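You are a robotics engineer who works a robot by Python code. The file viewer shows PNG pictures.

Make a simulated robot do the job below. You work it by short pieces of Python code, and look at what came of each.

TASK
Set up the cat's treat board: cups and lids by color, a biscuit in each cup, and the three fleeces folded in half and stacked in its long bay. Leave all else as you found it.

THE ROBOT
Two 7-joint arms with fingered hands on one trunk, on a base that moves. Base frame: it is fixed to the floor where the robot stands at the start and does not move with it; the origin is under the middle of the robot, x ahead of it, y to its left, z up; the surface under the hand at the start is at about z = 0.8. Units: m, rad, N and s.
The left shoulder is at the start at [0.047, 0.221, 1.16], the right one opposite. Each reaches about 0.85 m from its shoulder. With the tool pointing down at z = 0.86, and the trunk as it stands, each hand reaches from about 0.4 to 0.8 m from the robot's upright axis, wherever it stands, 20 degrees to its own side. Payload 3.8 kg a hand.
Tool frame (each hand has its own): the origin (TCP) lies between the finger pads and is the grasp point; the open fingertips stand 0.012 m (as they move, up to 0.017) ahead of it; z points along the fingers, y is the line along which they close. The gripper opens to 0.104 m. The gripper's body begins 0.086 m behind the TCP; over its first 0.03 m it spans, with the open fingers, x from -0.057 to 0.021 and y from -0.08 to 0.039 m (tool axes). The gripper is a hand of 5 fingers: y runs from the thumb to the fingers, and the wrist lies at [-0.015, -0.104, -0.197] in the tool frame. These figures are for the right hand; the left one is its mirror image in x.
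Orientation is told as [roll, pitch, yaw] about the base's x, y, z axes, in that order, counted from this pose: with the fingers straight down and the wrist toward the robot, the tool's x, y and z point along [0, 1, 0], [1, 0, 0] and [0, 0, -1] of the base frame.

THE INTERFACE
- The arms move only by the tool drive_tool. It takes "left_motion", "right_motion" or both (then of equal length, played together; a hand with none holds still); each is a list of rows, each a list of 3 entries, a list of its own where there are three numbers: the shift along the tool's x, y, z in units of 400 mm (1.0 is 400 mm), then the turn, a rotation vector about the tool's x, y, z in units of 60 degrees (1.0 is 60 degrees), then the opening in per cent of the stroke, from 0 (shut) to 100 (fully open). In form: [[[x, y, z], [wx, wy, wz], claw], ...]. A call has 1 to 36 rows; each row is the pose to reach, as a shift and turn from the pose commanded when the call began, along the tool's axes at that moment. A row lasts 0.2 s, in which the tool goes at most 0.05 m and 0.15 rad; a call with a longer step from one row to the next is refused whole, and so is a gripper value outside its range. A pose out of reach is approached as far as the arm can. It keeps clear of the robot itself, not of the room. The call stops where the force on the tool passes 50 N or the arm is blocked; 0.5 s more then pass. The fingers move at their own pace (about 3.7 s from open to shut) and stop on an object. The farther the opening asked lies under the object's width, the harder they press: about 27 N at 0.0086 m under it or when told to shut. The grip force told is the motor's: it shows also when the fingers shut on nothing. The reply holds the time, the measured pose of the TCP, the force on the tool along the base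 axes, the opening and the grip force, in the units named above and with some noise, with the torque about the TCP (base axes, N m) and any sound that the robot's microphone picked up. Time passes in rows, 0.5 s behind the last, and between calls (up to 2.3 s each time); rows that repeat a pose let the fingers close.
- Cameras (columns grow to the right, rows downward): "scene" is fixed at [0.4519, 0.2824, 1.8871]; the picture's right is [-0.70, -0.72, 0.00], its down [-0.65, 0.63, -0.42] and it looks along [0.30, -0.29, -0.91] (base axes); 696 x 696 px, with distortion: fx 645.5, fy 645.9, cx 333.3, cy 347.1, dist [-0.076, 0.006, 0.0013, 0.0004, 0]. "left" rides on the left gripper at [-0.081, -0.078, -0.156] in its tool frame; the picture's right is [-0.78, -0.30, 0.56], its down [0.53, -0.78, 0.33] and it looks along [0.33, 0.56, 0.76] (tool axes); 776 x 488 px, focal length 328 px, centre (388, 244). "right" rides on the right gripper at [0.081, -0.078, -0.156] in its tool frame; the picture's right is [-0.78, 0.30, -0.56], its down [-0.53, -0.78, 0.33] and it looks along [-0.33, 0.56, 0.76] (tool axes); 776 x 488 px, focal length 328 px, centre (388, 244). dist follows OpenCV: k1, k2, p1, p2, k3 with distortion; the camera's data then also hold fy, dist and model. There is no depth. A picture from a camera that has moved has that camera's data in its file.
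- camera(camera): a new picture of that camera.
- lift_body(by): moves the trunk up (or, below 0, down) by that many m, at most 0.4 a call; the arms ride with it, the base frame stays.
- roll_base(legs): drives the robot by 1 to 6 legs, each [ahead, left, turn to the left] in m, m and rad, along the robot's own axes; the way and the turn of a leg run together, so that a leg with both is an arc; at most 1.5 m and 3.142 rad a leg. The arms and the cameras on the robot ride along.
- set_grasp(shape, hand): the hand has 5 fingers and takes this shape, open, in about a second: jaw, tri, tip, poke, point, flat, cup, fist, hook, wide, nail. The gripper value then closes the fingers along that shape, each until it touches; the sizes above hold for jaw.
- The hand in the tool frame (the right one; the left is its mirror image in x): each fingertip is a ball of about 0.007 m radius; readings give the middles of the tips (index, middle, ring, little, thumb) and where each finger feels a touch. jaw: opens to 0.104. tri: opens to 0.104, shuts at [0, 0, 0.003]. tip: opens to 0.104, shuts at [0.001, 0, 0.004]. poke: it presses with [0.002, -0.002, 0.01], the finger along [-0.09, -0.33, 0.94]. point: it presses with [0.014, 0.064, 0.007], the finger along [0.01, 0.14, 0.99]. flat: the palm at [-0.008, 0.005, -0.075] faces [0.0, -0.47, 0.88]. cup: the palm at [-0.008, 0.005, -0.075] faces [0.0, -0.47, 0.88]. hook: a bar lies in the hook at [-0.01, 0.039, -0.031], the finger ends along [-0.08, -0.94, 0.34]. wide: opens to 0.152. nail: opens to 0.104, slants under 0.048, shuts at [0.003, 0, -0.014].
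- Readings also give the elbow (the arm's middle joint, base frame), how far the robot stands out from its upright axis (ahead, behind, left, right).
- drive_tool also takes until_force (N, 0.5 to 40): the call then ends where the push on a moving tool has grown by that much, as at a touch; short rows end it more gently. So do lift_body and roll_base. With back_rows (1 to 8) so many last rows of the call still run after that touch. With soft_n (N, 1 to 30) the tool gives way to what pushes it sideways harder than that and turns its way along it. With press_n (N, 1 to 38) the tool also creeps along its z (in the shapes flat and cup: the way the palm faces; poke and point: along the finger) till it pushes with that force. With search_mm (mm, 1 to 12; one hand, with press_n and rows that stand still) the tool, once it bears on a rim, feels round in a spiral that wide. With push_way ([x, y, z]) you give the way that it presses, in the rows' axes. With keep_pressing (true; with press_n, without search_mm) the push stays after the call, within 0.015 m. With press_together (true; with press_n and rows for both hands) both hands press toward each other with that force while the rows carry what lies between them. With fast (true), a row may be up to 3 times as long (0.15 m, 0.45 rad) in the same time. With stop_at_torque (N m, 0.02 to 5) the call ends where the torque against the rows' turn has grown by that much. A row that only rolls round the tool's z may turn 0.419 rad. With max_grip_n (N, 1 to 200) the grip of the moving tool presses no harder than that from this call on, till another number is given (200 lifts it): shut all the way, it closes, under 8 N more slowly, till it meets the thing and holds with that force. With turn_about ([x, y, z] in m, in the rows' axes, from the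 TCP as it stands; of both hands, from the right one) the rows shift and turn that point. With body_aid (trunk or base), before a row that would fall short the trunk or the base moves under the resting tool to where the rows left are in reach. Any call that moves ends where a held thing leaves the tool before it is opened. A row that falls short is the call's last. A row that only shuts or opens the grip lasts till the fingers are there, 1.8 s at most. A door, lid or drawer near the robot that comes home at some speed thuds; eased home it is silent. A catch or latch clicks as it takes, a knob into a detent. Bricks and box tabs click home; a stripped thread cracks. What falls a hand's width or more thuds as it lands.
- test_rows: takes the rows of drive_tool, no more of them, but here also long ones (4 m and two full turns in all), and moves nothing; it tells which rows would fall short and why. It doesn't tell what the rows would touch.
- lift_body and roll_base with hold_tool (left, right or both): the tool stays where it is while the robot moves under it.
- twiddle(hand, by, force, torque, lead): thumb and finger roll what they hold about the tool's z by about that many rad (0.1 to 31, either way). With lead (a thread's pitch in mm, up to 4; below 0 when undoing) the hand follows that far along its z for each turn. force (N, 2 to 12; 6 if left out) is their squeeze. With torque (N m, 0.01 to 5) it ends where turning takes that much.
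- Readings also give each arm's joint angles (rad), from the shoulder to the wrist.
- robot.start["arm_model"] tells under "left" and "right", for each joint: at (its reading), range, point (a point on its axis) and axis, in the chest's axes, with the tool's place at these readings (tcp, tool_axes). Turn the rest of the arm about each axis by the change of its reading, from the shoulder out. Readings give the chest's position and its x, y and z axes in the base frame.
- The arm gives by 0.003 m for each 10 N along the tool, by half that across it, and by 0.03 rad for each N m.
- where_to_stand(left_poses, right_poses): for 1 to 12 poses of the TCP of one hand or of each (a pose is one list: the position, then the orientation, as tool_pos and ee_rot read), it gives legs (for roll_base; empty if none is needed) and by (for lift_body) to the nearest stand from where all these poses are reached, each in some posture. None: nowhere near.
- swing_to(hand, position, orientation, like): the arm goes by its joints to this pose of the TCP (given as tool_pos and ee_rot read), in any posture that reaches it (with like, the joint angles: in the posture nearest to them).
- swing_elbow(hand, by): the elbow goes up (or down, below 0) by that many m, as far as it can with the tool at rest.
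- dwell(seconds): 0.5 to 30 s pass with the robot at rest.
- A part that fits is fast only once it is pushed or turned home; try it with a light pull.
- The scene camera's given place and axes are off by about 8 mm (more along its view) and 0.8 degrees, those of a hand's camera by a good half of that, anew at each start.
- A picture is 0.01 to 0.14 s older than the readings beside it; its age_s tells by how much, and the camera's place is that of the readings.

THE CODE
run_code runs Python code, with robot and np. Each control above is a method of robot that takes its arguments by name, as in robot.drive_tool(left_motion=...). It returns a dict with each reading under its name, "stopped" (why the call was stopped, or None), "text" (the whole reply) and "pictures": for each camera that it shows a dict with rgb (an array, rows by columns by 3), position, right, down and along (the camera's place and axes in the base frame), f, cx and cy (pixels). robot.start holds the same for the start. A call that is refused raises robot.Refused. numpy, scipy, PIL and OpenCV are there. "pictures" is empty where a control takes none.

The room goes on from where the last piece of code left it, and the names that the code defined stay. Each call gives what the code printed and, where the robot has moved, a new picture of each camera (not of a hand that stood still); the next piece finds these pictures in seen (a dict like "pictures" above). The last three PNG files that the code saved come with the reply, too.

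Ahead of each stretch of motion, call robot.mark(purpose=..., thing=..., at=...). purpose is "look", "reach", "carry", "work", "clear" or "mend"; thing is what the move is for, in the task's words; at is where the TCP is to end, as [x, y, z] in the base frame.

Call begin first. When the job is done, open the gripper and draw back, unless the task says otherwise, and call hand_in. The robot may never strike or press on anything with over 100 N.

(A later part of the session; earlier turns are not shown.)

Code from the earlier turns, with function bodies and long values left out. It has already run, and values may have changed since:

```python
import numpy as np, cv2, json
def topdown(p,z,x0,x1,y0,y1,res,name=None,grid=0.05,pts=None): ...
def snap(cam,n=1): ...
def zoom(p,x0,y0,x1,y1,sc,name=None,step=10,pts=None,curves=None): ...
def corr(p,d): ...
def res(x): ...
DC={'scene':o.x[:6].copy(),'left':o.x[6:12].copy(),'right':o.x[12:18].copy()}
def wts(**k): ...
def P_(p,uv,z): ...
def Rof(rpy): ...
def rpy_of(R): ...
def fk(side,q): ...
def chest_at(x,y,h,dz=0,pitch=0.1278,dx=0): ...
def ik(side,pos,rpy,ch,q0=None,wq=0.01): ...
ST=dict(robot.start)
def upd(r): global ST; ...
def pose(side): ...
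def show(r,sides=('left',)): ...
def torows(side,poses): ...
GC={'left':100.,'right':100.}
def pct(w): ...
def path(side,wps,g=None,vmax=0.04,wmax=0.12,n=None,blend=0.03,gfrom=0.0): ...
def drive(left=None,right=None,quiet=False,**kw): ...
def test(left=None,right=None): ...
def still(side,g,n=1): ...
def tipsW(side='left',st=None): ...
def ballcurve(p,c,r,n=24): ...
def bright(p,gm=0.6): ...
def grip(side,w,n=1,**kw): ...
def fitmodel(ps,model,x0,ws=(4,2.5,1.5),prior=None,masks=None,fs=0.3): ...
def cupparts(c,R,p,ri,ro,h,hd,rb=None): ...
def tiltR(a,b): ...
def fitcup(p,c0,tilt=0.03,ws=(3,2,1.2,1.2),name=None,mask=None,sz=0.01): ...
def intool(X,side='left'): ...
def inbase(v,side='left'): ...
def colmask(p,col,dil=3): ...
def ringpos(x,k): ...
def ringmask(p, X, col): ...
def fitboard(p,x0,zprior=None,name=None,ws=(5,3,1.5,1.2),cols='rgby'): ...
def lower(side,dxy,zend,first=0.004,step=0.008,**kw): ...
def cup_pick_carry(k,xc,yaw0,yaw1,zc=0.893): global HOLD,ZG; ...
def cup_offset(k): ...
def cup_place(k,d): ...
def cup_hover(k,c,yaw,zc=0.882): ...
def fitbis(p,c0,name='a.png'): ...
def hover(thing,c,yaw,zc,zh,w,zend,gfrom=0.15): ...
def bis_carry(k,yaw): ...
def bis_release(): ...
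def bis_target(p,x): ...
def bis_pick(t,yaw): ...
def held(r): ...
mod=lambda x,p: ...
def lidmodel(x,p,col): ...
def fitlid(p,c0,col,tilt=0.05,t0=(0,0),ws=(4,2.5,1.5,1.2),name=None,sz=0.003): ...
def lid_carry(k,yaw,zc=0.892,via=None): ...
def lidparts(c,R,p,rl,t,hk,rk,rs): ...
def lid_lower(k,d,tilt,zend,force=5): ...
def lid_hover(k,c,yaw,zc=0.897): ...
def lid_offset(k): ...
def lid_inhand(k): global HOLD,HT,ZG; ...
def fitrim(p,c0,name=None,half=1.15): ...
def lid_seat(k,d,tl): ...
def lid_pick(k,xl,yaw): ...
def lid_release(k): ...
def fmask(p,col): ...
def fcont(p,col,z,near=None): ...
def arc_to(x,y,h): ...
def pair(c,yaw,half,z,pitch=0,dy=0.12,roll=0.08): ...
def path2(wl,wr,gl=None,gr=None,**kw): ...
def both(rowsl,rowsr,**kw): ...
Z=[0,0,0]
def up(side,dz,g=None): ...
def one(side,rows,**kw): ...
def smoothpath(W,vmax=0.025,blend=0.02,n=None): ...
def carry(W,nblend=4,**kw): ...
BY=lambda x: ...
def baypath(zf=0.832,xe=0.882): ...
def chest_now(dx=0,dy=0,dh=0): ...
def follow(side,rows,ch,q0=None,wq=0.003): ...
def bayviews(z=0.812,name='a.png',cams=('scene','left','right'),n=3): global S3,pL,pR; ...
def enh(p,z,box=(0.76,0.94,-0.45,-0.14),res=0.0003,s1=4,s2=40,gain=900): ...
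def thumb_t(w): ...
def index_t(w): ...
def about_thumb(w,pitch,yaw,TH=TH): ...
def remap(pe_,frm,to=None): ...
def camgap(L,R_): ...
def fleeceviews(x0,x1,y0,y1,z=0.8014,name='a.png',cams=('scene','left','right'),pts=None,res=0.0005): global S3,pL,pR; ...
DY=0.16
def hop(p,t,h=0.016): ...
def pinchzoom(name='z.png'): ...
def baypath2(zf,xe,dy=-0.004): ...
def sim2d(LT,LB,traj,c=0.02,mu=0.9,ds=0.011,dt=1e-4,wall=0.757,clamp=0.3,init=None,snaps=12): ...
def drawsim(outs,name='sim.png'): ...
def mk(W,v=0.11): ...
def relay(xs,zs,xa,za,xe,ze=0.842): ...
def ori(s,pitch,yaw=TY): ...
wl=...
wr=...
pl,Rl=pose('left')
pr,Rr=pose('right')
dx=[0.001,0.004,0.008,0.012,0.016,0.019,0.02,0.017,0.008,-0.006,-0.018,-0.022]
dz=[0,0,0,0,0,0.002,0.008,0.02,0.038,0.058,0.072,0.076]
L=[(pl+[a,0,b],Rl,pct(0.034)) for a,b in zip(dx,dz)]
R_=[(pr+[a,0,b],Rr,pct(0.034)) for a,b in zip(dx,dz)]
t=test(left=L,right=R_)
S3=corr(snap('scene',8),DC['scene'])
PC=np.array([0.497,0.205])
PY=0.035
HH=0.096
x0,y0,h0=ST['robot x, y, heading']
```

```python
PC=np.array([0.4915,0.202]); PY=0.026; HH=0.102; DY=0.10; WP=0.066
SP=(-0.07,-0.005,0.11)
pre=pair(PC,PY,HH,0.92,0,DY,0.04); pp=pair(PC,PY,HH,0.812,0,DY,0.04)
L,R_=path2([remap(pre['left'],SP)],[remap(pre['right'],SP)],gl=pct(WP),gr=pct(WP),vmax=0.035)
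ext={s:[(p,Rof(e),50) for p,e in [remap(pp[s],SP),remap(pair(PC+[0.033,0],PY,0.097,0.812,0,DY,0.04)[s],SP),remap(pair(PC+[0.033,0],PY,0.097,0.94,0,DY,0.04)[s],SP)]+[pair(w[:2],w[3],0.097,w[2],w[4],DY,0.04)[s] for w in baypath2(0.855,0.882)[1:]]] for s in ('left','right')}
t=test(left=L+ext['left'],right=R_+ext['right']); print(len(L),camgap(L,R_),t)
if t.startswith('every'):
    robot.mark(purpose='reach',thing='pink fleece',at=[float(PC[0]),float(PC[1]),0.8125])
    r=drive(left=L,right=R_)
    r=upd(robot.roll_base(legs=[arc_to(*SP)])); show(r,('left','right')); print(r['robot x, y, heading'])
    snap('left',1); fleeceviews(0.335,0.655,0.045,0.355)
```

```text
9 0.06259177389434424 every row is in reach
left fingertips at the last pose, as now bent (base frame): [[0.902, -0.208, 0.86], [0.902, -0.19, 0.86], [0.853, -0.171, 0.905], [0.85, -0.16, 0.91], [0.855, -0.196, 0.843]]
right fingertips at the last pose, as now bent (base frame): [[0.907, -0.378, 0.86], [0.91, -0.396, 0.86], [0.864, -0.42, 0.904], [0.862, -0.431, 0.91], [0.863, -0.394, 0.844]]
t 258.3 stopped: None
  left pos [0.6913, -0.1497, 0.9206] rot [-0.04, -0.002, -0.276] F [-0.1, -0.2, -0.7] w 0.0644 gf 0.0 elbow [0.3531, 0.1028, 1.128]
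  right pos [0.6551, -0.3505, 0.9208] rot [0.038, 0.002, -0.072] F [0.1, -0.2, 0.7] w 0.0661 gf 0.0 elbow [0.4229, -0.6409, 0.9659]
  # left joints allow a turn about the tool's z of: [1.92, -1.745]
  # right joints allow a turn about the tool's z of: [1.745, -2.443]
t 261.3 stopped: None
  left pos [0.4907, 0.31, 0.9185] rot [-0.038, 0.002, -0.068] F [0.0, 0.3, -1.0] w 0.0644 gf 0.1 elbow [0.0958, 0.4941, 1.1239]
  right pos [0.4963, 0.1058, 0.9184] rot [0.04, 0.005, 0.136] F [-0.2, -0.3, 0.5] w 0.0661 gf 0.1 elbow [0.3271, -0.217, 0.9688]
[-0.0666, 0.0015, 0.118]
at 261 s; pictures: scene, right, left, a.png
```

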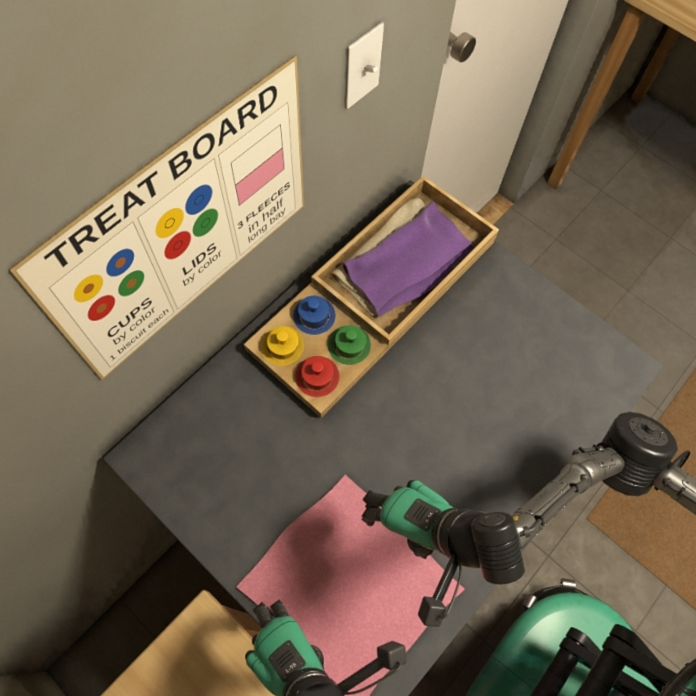

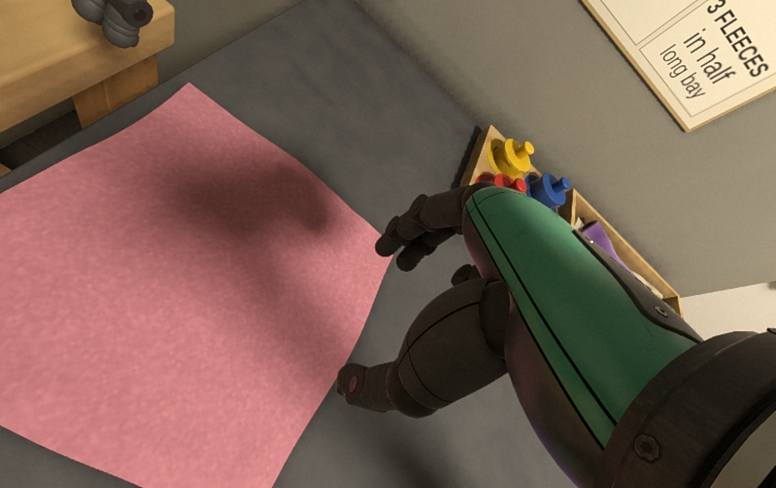

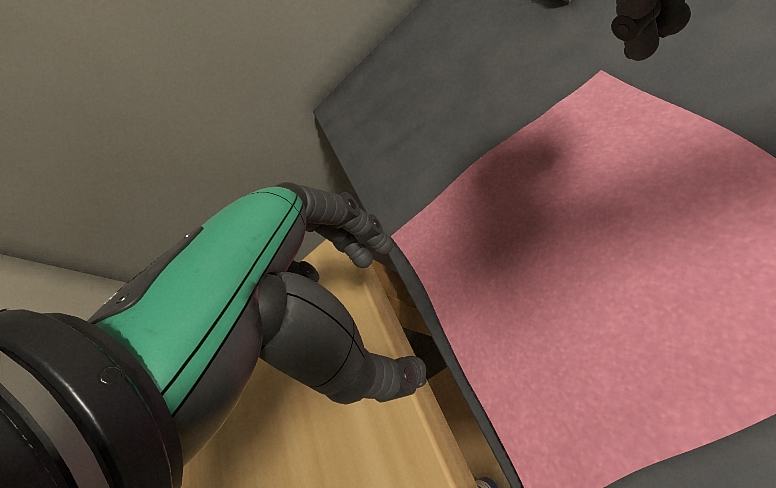

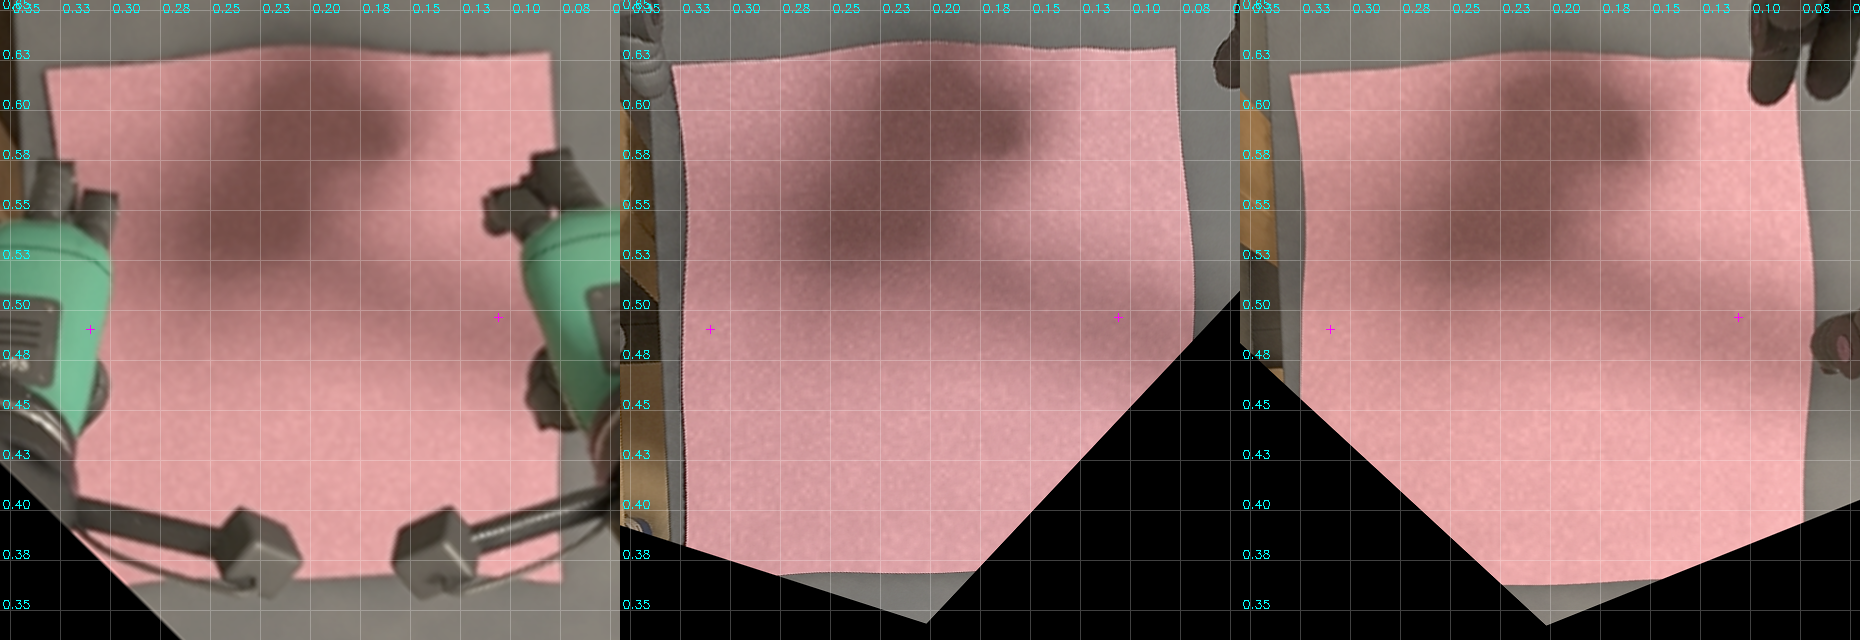

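```python
topdown(bright(S3,0.8),0.82,0.73,0.96,-0.48,-0.11,0.0004,name='b.png',grid=0.025)
PC=np.array([0.489,0.197]); PY=0.022
pp=pair(PC,PY,HH,0.8165,0,DY,0.04)
L,R_=path2([pp['left']],[pp['right']],vmax=0.03)
print(len(L),camgap(L,R_))
r=drive(left=L,right=R_)
snap('left',1)
fleeceviews(0.335,0.655,0.045,0.355,pts=list(tipsW('left')[[0,1,4]])+list(tipsW('right')[[0,1,4]]))
print(tipsW('left')[[0,1,4]],tipsW('right')[[0,1,4]])
```

```text
6 0.07092661444263765
t 263.6 stopped: None
  left pos [0.4844, 0.3002, 0.8196] rot [-0.04, 0.002, -0.077] F [0.1, 0.4, -0.5] w 0.0644 gf 0.0 elbow [0.1089, 0.493, 1.1041]
  right pos [0.4886, 0.0959, 0.8191] rot [0.038, 0.005, 0.128] F [-0.2, -0.5, 0.7] w 0.0661 gf 0.0 elbow [0.307, -0.2441, 0.9209]
  # left joints allow a turn about the tool's z of: [2.094, -1.745]
  # right joints allow a turn about the tool's z of: [2.094, -2.793]
[[0.5235 0.288  0.8164]
 [0.5247 0.3059 0.814 ]
 [0.4439 0.3024 0.8159]] [[0.5267 0.1105 0.8153]
 [0.5293 0.0925 0.8146]
 [0.4487 0.091  0.8165]]
at 264 s; pictures: scene, right, left, b.png, a.png
```

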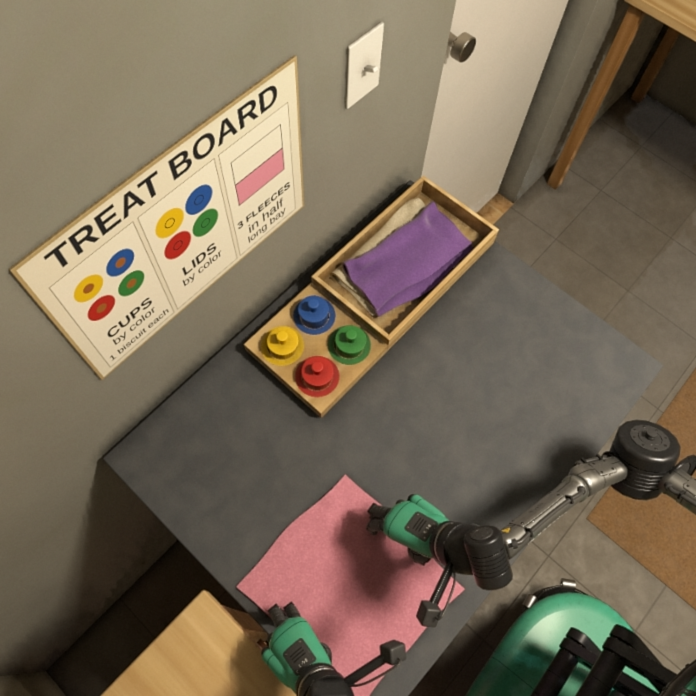

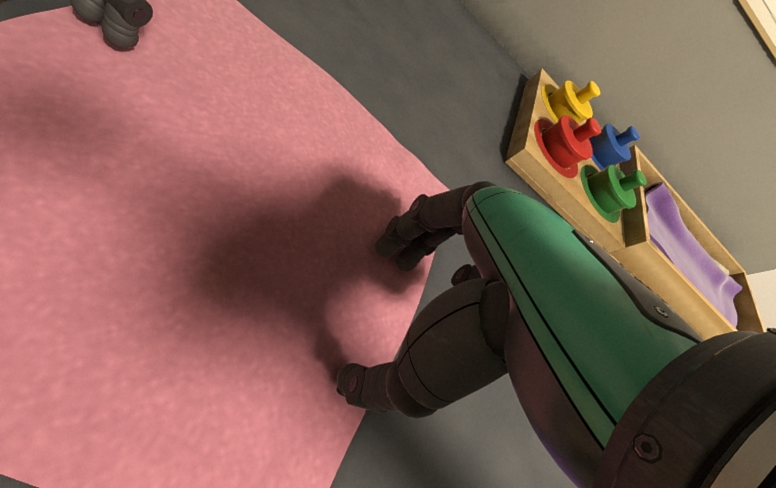

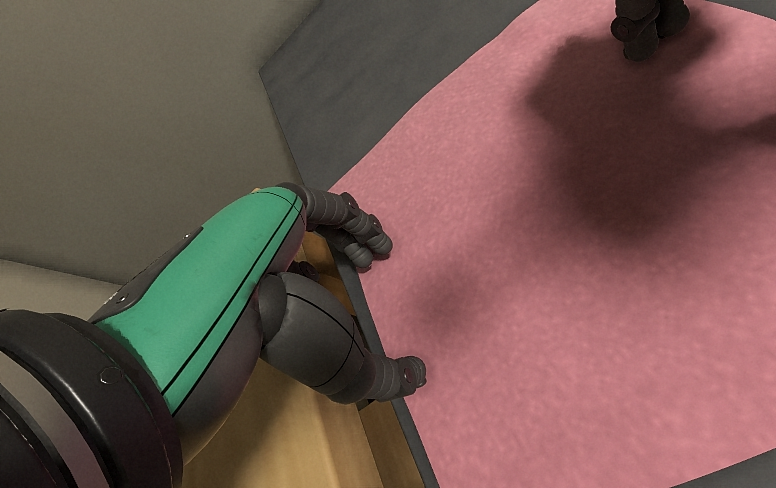

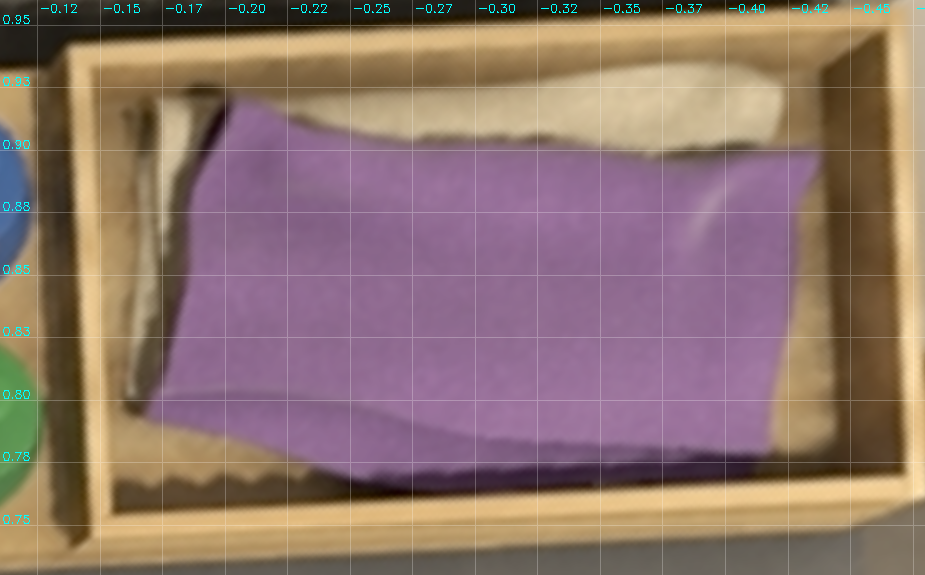

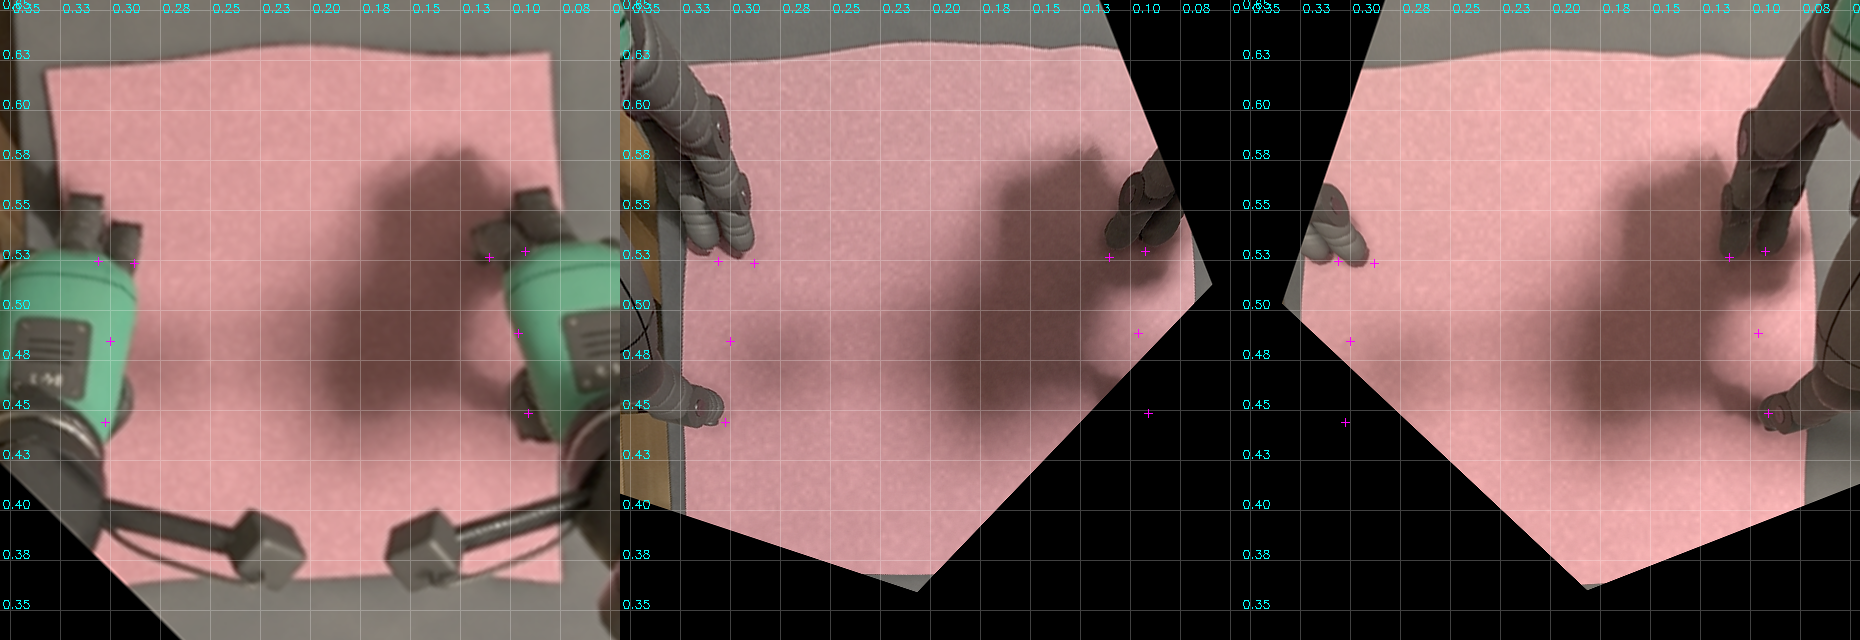

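```python
def gather(s,sg):
    p,R=pose(s); yv=R[:,1].copy(); yv[2]=0; yv/=np.linalg.norm(yv)
    d0=np.array([0.002,-0.0012 if s=='left' else -0.0005,-0.003]); rows=[]
    for f in (0.6,1,1,1,1,1): rows.append([list(R.T@(d0*f)/0.4),Z,GC[s]])
    for f in list(np.arange(1,12)/11)+[1,1]: rows.append([list(R.T@(d0+f*(0.031*yv+[0,-sg*0.0008,0]))/0.4),Z,0])
    return rows
r=both(gather('left',1),gather('right',-1),press_n=8)
for s in ('left','right'): print([ST[s+'_fingertips'][i] for i in (0,1,4)])
snap('left',1)
fleeceviews(0.335,0.655,0.045,0.355); pinchzoom()
```

```text
t 267.9 stopped: None
  left pos [0.5172, 0.2946, 0.8104] rot [-0.038, 0.0, -0.077] F [-3.8, -0.5, 5.9] w 0.0147 gf 26.9 elbow [0.1411, 0.476, 1.1081]
  right pos [0.5203, 0.1006, 0.8118] rot [0.042, -0.003, 0.124] F [-4.1, 0.2, 7.6] w 0.0157 gf 26.6 elbow [0.3101, -0.233, 0.9231]
  # left_mean force: [2.77, 2.24, 7.45]
  # right_mean force: [1.23, -0.64, 8.0]
  # left joints allow a turn about the tool's z of: [1.571, -1.396]
  # right joints allow a turn about the tool's z of: [1.745, -2.269]
[[-0.0074, -0.003, 0.0015], [0.0093, -0.0007, -0.0001], [-0.0002, -0.0235, 0.0017]]
[[0.006, -0.007, 0.0012], [-0.0097, 0.0018, 0.0003], [-0.0006, -0.0328, 0.0026]]
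at 269 s; pictures: scene, right, left, a.png, z.png
```

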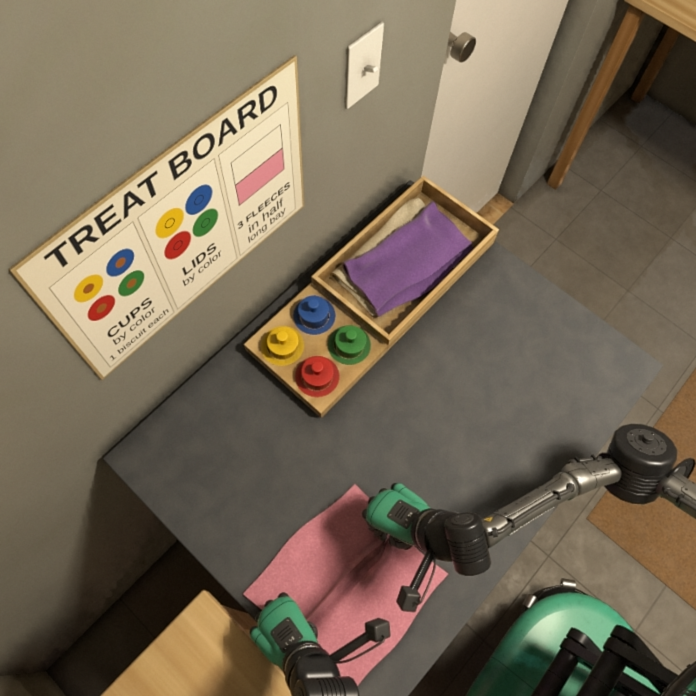

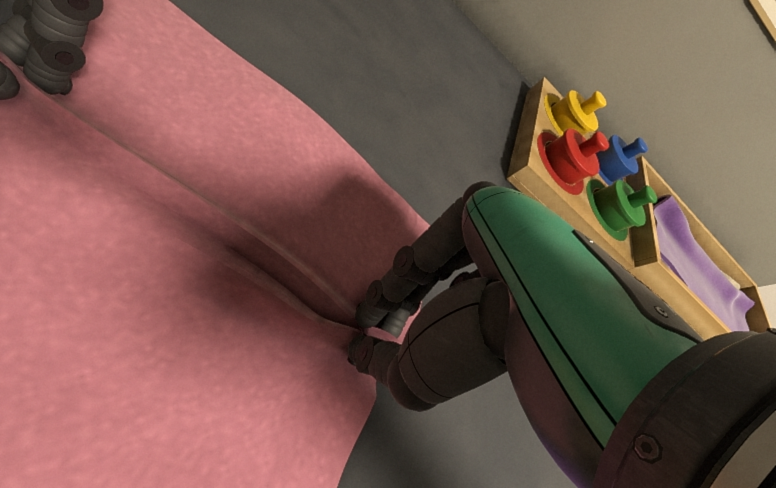

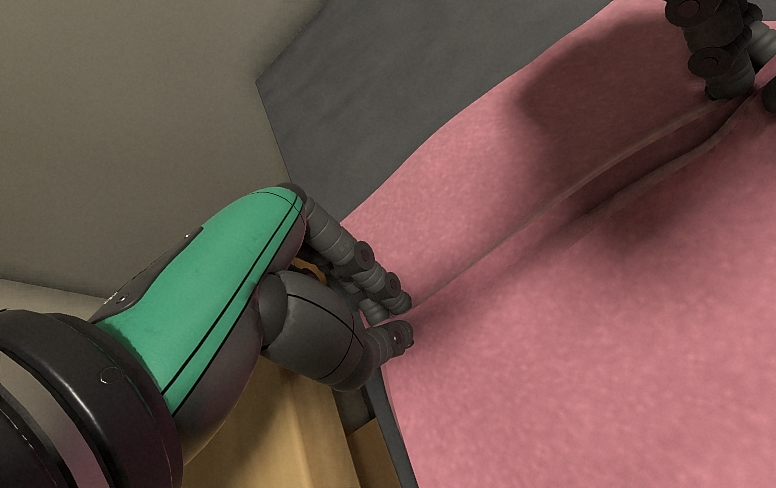

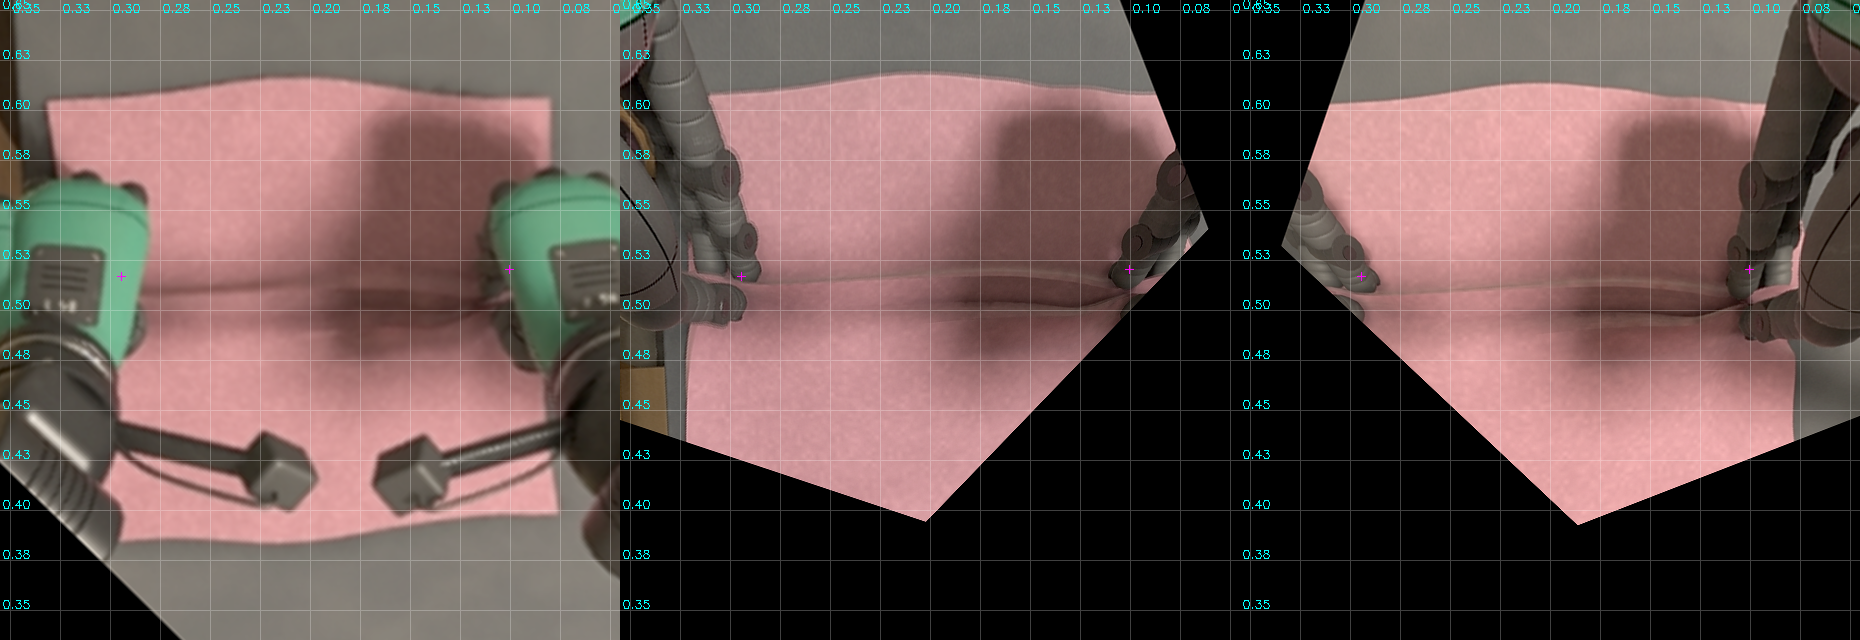

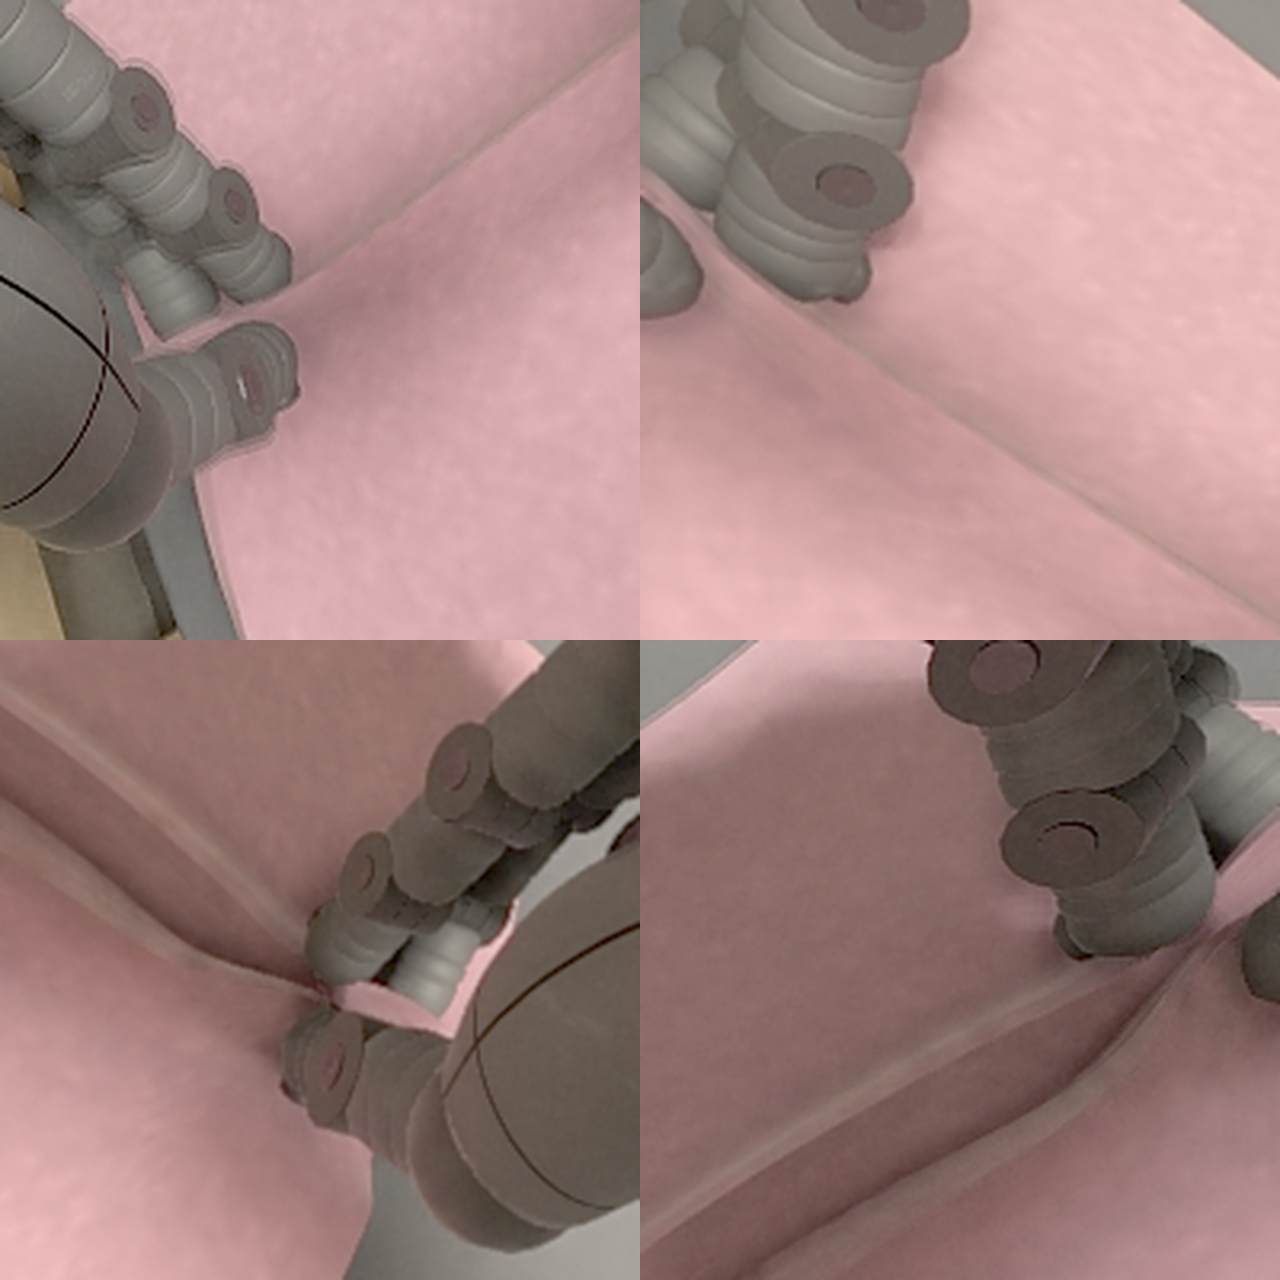

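```python
robot.mark(purpose='mend',thing='pink fleece: centre the left pinch',at=[0.493,0.295,0.8125])
p,R=pose('left'); e=rpy_of(R)
xs=[0.513,0.506,0.502,0.498,0.495,0.493,0.492,0.492]; zs=[0.815,0.820,0.822,0.822,0.822,0.822,0.821,0.820]; ys=np.linspace(e[2],-0.025,8)
L=[(np.array([x,p[1]+0.0005,z]),Rof([e[0],0,y]),pct(0.039)) for x,z,y in zip(xs,zs,ys)]
print(camgap(L,[pose('right')]*8))
r=drive(left=L)
print(tipsW('left')[[0,1,4]])
snap('left',1)
fleeceviews(0.335,0.655,0.045,0.355,pts=list(tipsW('left')[[0,1,4]]))
```

```text
0.06164625917153309
t 271.2 stopped: None
  left pos [0.4913, 0.2956, 0.8154] rot [-0.046, 0.0, -0.026] F [0.0, 0.1, -0.6] w 0.0399 gf 0.1 elbow [0.12, 0.487, 1.108]
  # left joints allow a turn about the tool's z of: [1.92, -1.571]
[[0.5188 0.2853 0.8115]
 [0.5182 0.3037 0.8106]
 [0.4642 0.2965 0.8124]]
at 271 s; pictures: scene, left, a.png
```

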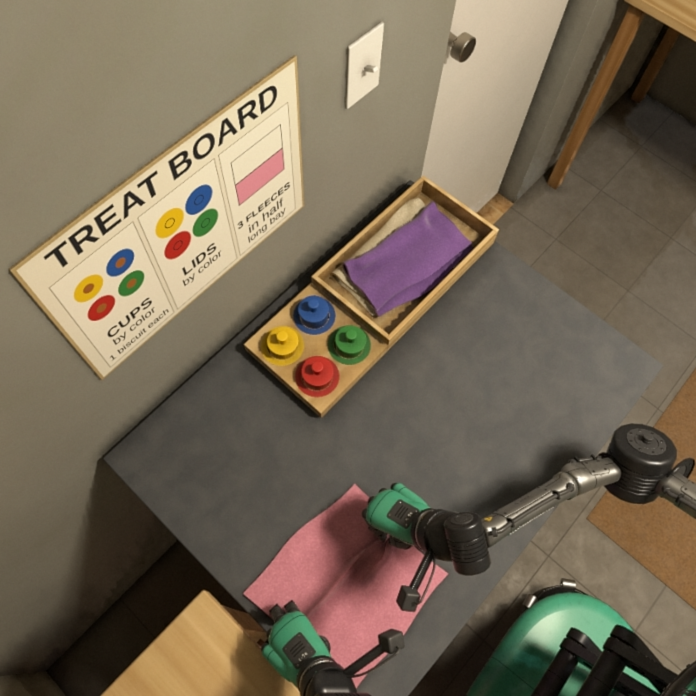

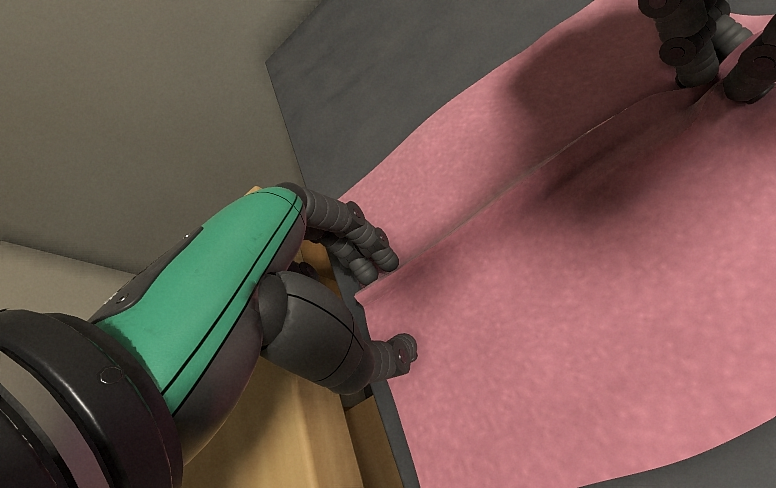

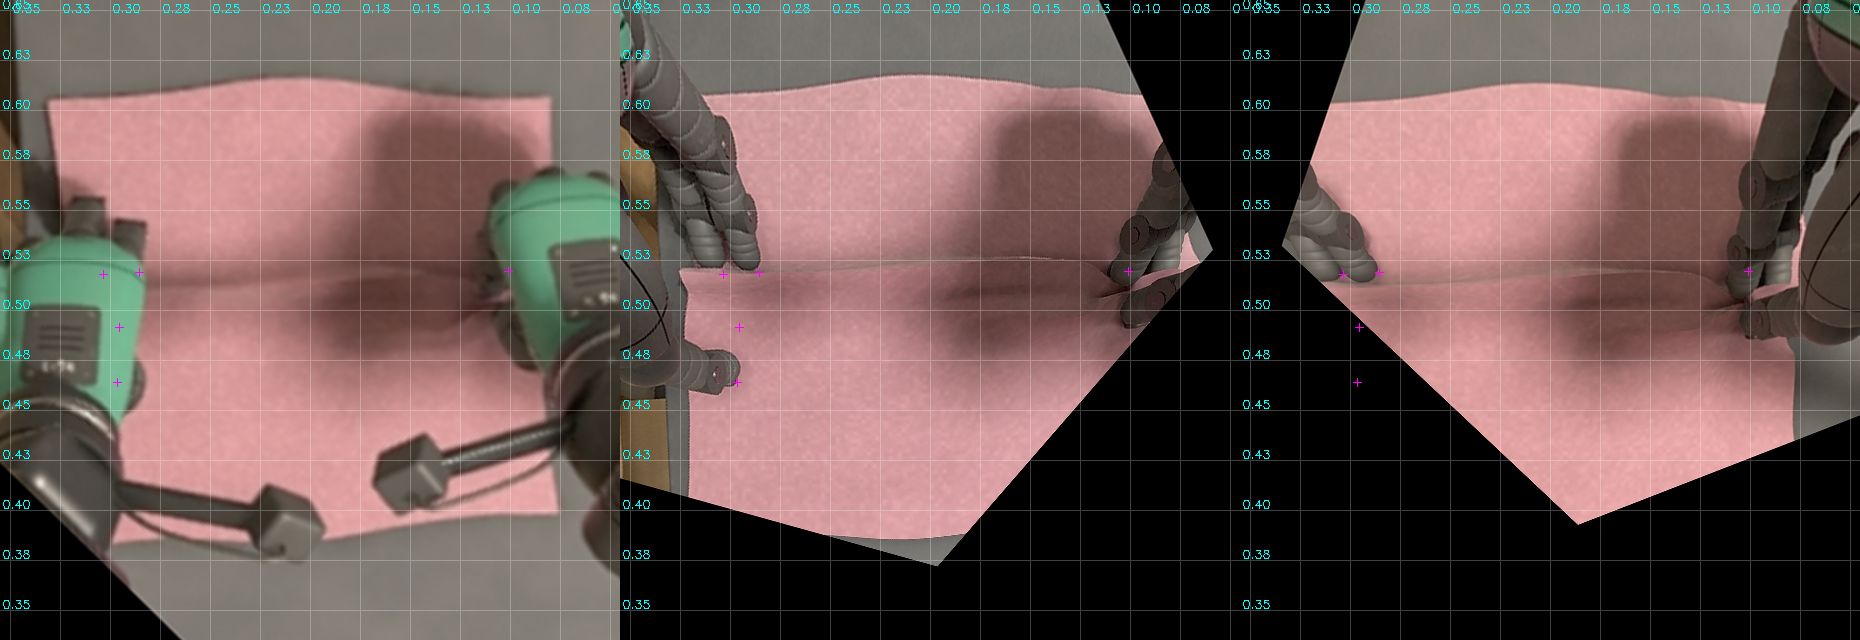

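```python
r=one('left',[[Z,Z,GC['left']]]*4+[[Z,Z,0]],press_n=8)
for s in ('left','right'): print([ST[s+'_fingertips'][i] for i in (0,1,4)],tipsW(s)[[0,1,4]].round(3).tolist())
snap('left',1); snap('left',1)
fleeceviews(0.335,0.655,0.045,0.355); pinchzoom()
```

```text
t 273.7 stopped: None
  left pos [0.4931, 0.2955, 0.8104] rot [-0.04, -0.007, -0.026] F [3.0, 0.9, 4.4] w 0.0171 gf 27.1 elbow [0.123, 0.4859, 1.1069]
  # left_mean force: [0.75, 0.62, 6.02]
  # right_mean force: [-4.93, -1.46, 9.21]
  # left joints allow a turn about the tool's z of: [1.92, -1.571]
[[-0.0081, 0.0093, 0.0024], [0.0103, 0.0115, -0.0008], [-0.0006, -0.0088, 0.0002]] [[0.502, 0.287, 0.808], [0.505, 0.306, 0.811], [0.484, 0.295, 0.81]]
[[0.006, -0.0083, 0.0006], [-0.0093, -0.0075, 0.0003], [-0.0002, -0.0245, 0.0025]] [[0.51, 0.106, 0.813], [0.513, 0.091, 0.813], [0.495, 0.098, 0.811]]
at 274 s; pictures: scene, left, a.png, z.png
```

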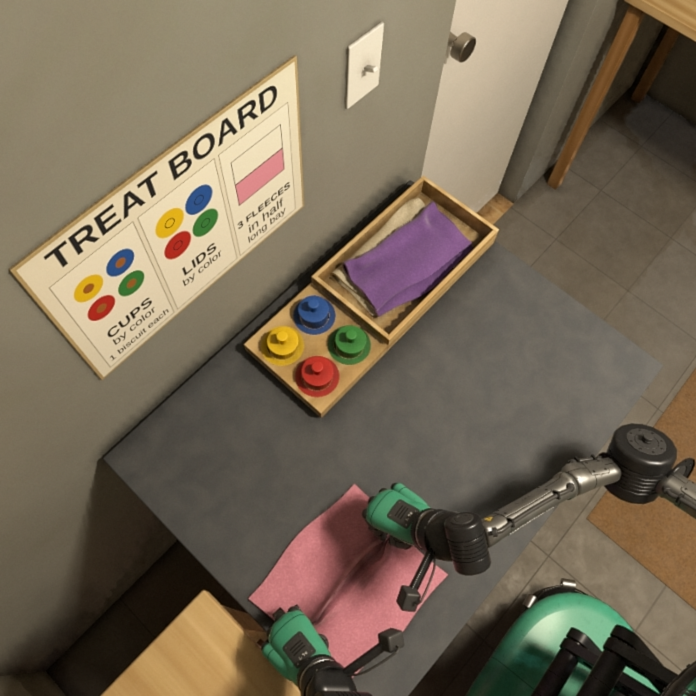

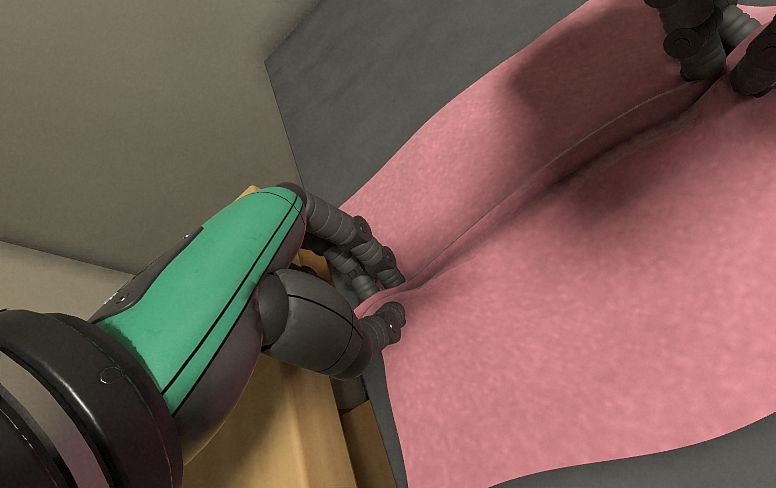

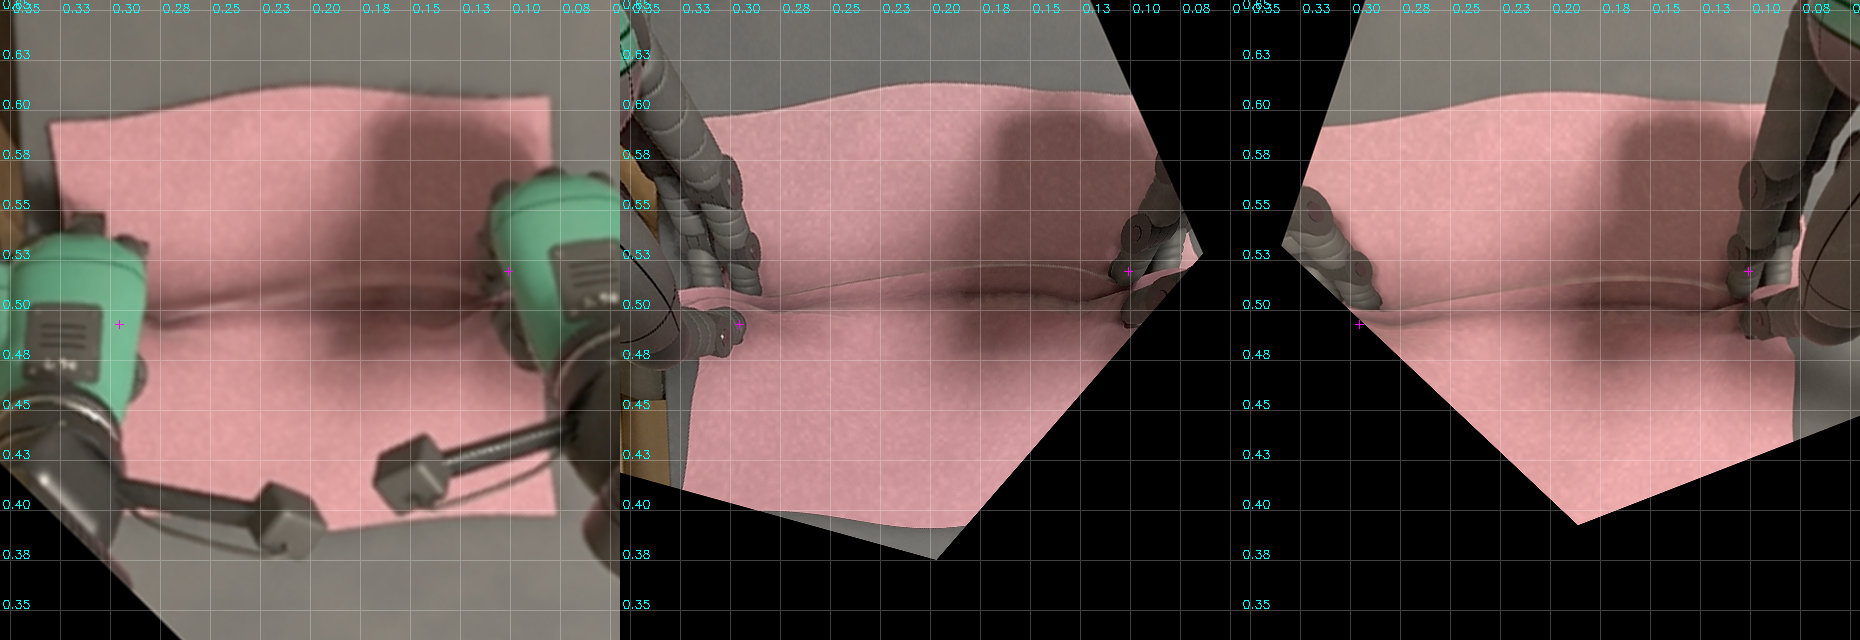

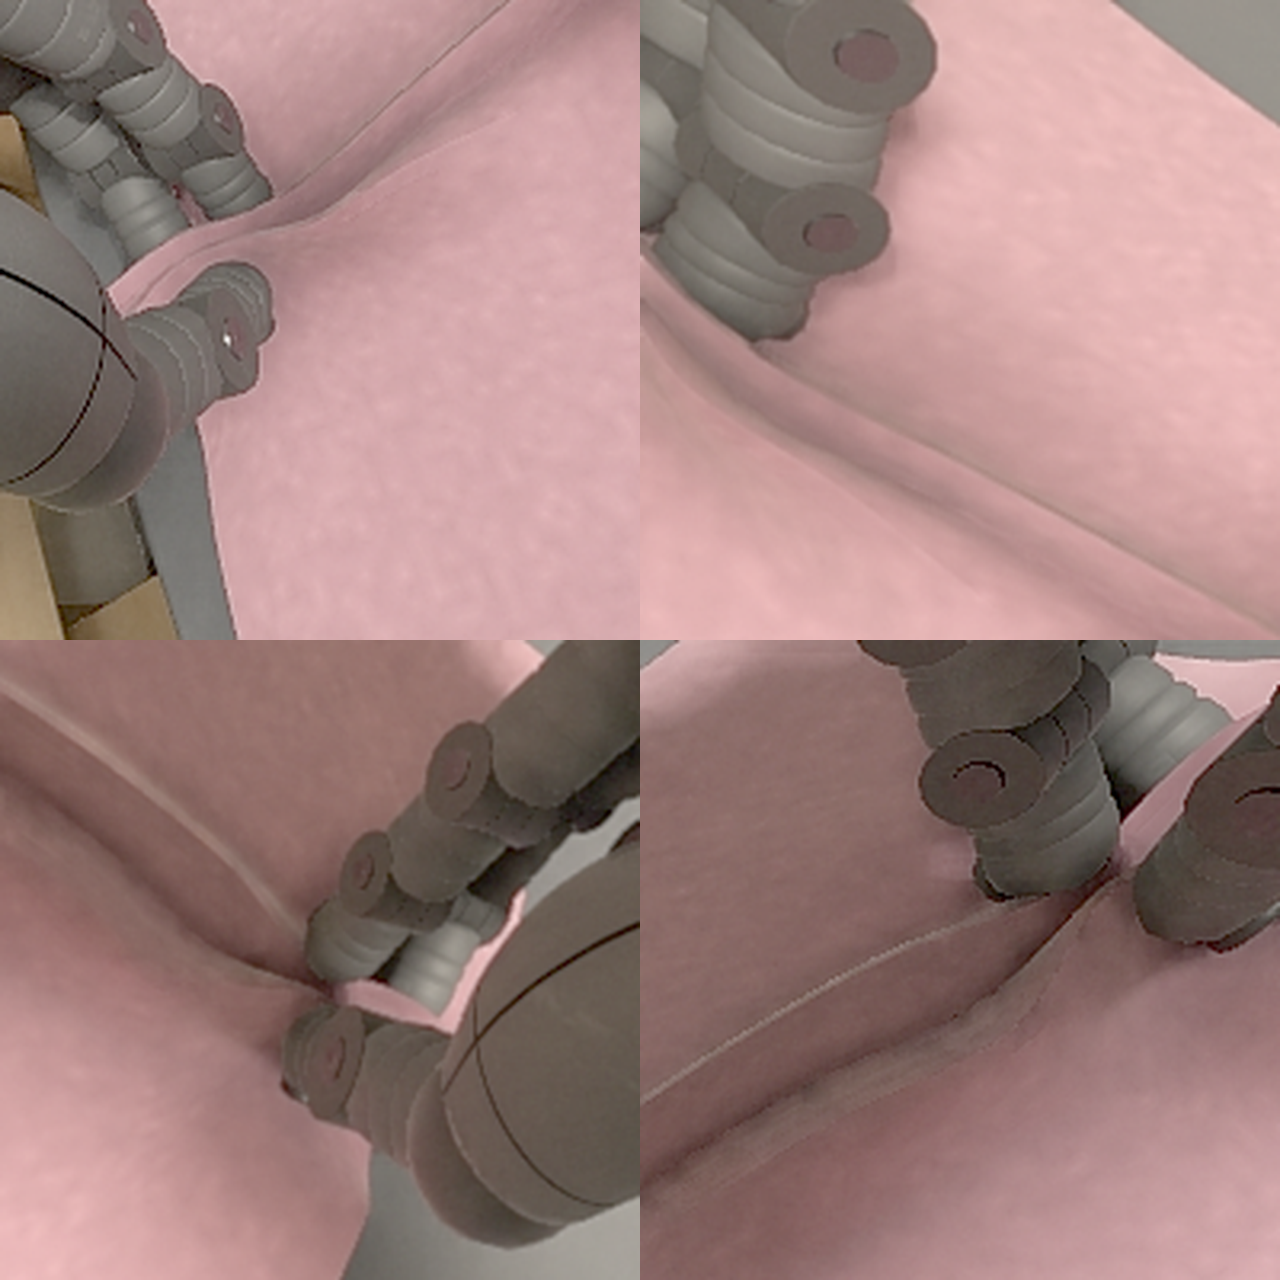

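```python
robot.mark(purpose='carry',thing='pink fleece, lifted by its middle line so it folds in half',at=[0.875,float(BY(0.875)),0.855])
pl,Rl=pose('left'); pr,Rr=pose('right'); el=rpy_of(Rl)
L=path('left',[(pl+[0.001,-0.001,0.03],None),(pl+[0.012,-0.001,0.13],[el[0],0,-0.06])],vmax=0.018)
R_=path('right',[(pr+[-0.003,0.001,0.03],None),(pr+[-0.003,0.001,0.127],None)],n=len(L))
print(len(L),camgap(L,R_))
r=drive(left=L,right=R_)
for s in ('left','right'): print([ST[s+'_fingertips'][i] for i in (0,1,4)],tipsW(s)[[0,1,4]].round(3).tolist())
snap('left',1)
S3=corr(snap('scene',6),DC['scene']); zoom(bright(S3,0.7),220,460,480,696,4,'z.png')
```

```text
10 0.05927808049801779
t 277.0 stopped: None
  left pos [0.5041, 0.2946, 0.9371] rot [-0.043, 0.007, -0.061] F [-0.1, 0.4, -0.9] w 0.0 gf 27.3 elbow [0.112, 0.4809, 1.1421]
  right pos [0.5184, 0.1018, 0.9348] rot [0.042, -0.002, 0.122] F [-0.3, -0.1, 0.2] w 0.0 gf 27.1 elbow [0.3311, -0.2158, 0.9849]
  # left joints allow a turn about the tool's z of: [1.745, -1.571]
  # right joints allow a turn about the tool's z of: [1.571, -2.269]
[[-0.0104, 0.0059, 0.0049], [0.0121, 0.0061, 0.0038], [-0.0021, -0.0108, 0.0028]] [[0.509, 0.284, 0.933], [0.511, 0.306, 0.933], [0.493, 0.293, 0.934]]
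[[0.0056, -0.0072, 0.001], [-0.0093, -0.0075, 0.0003], [0.0011, -0.0239, 0.0023]] [[0.511, 0.107, 0.934], [0.512, 0.092, 0.934], [0.495, 0.1, 0.933]]
at 277 s; pictures: scene, right, left, z.png
```

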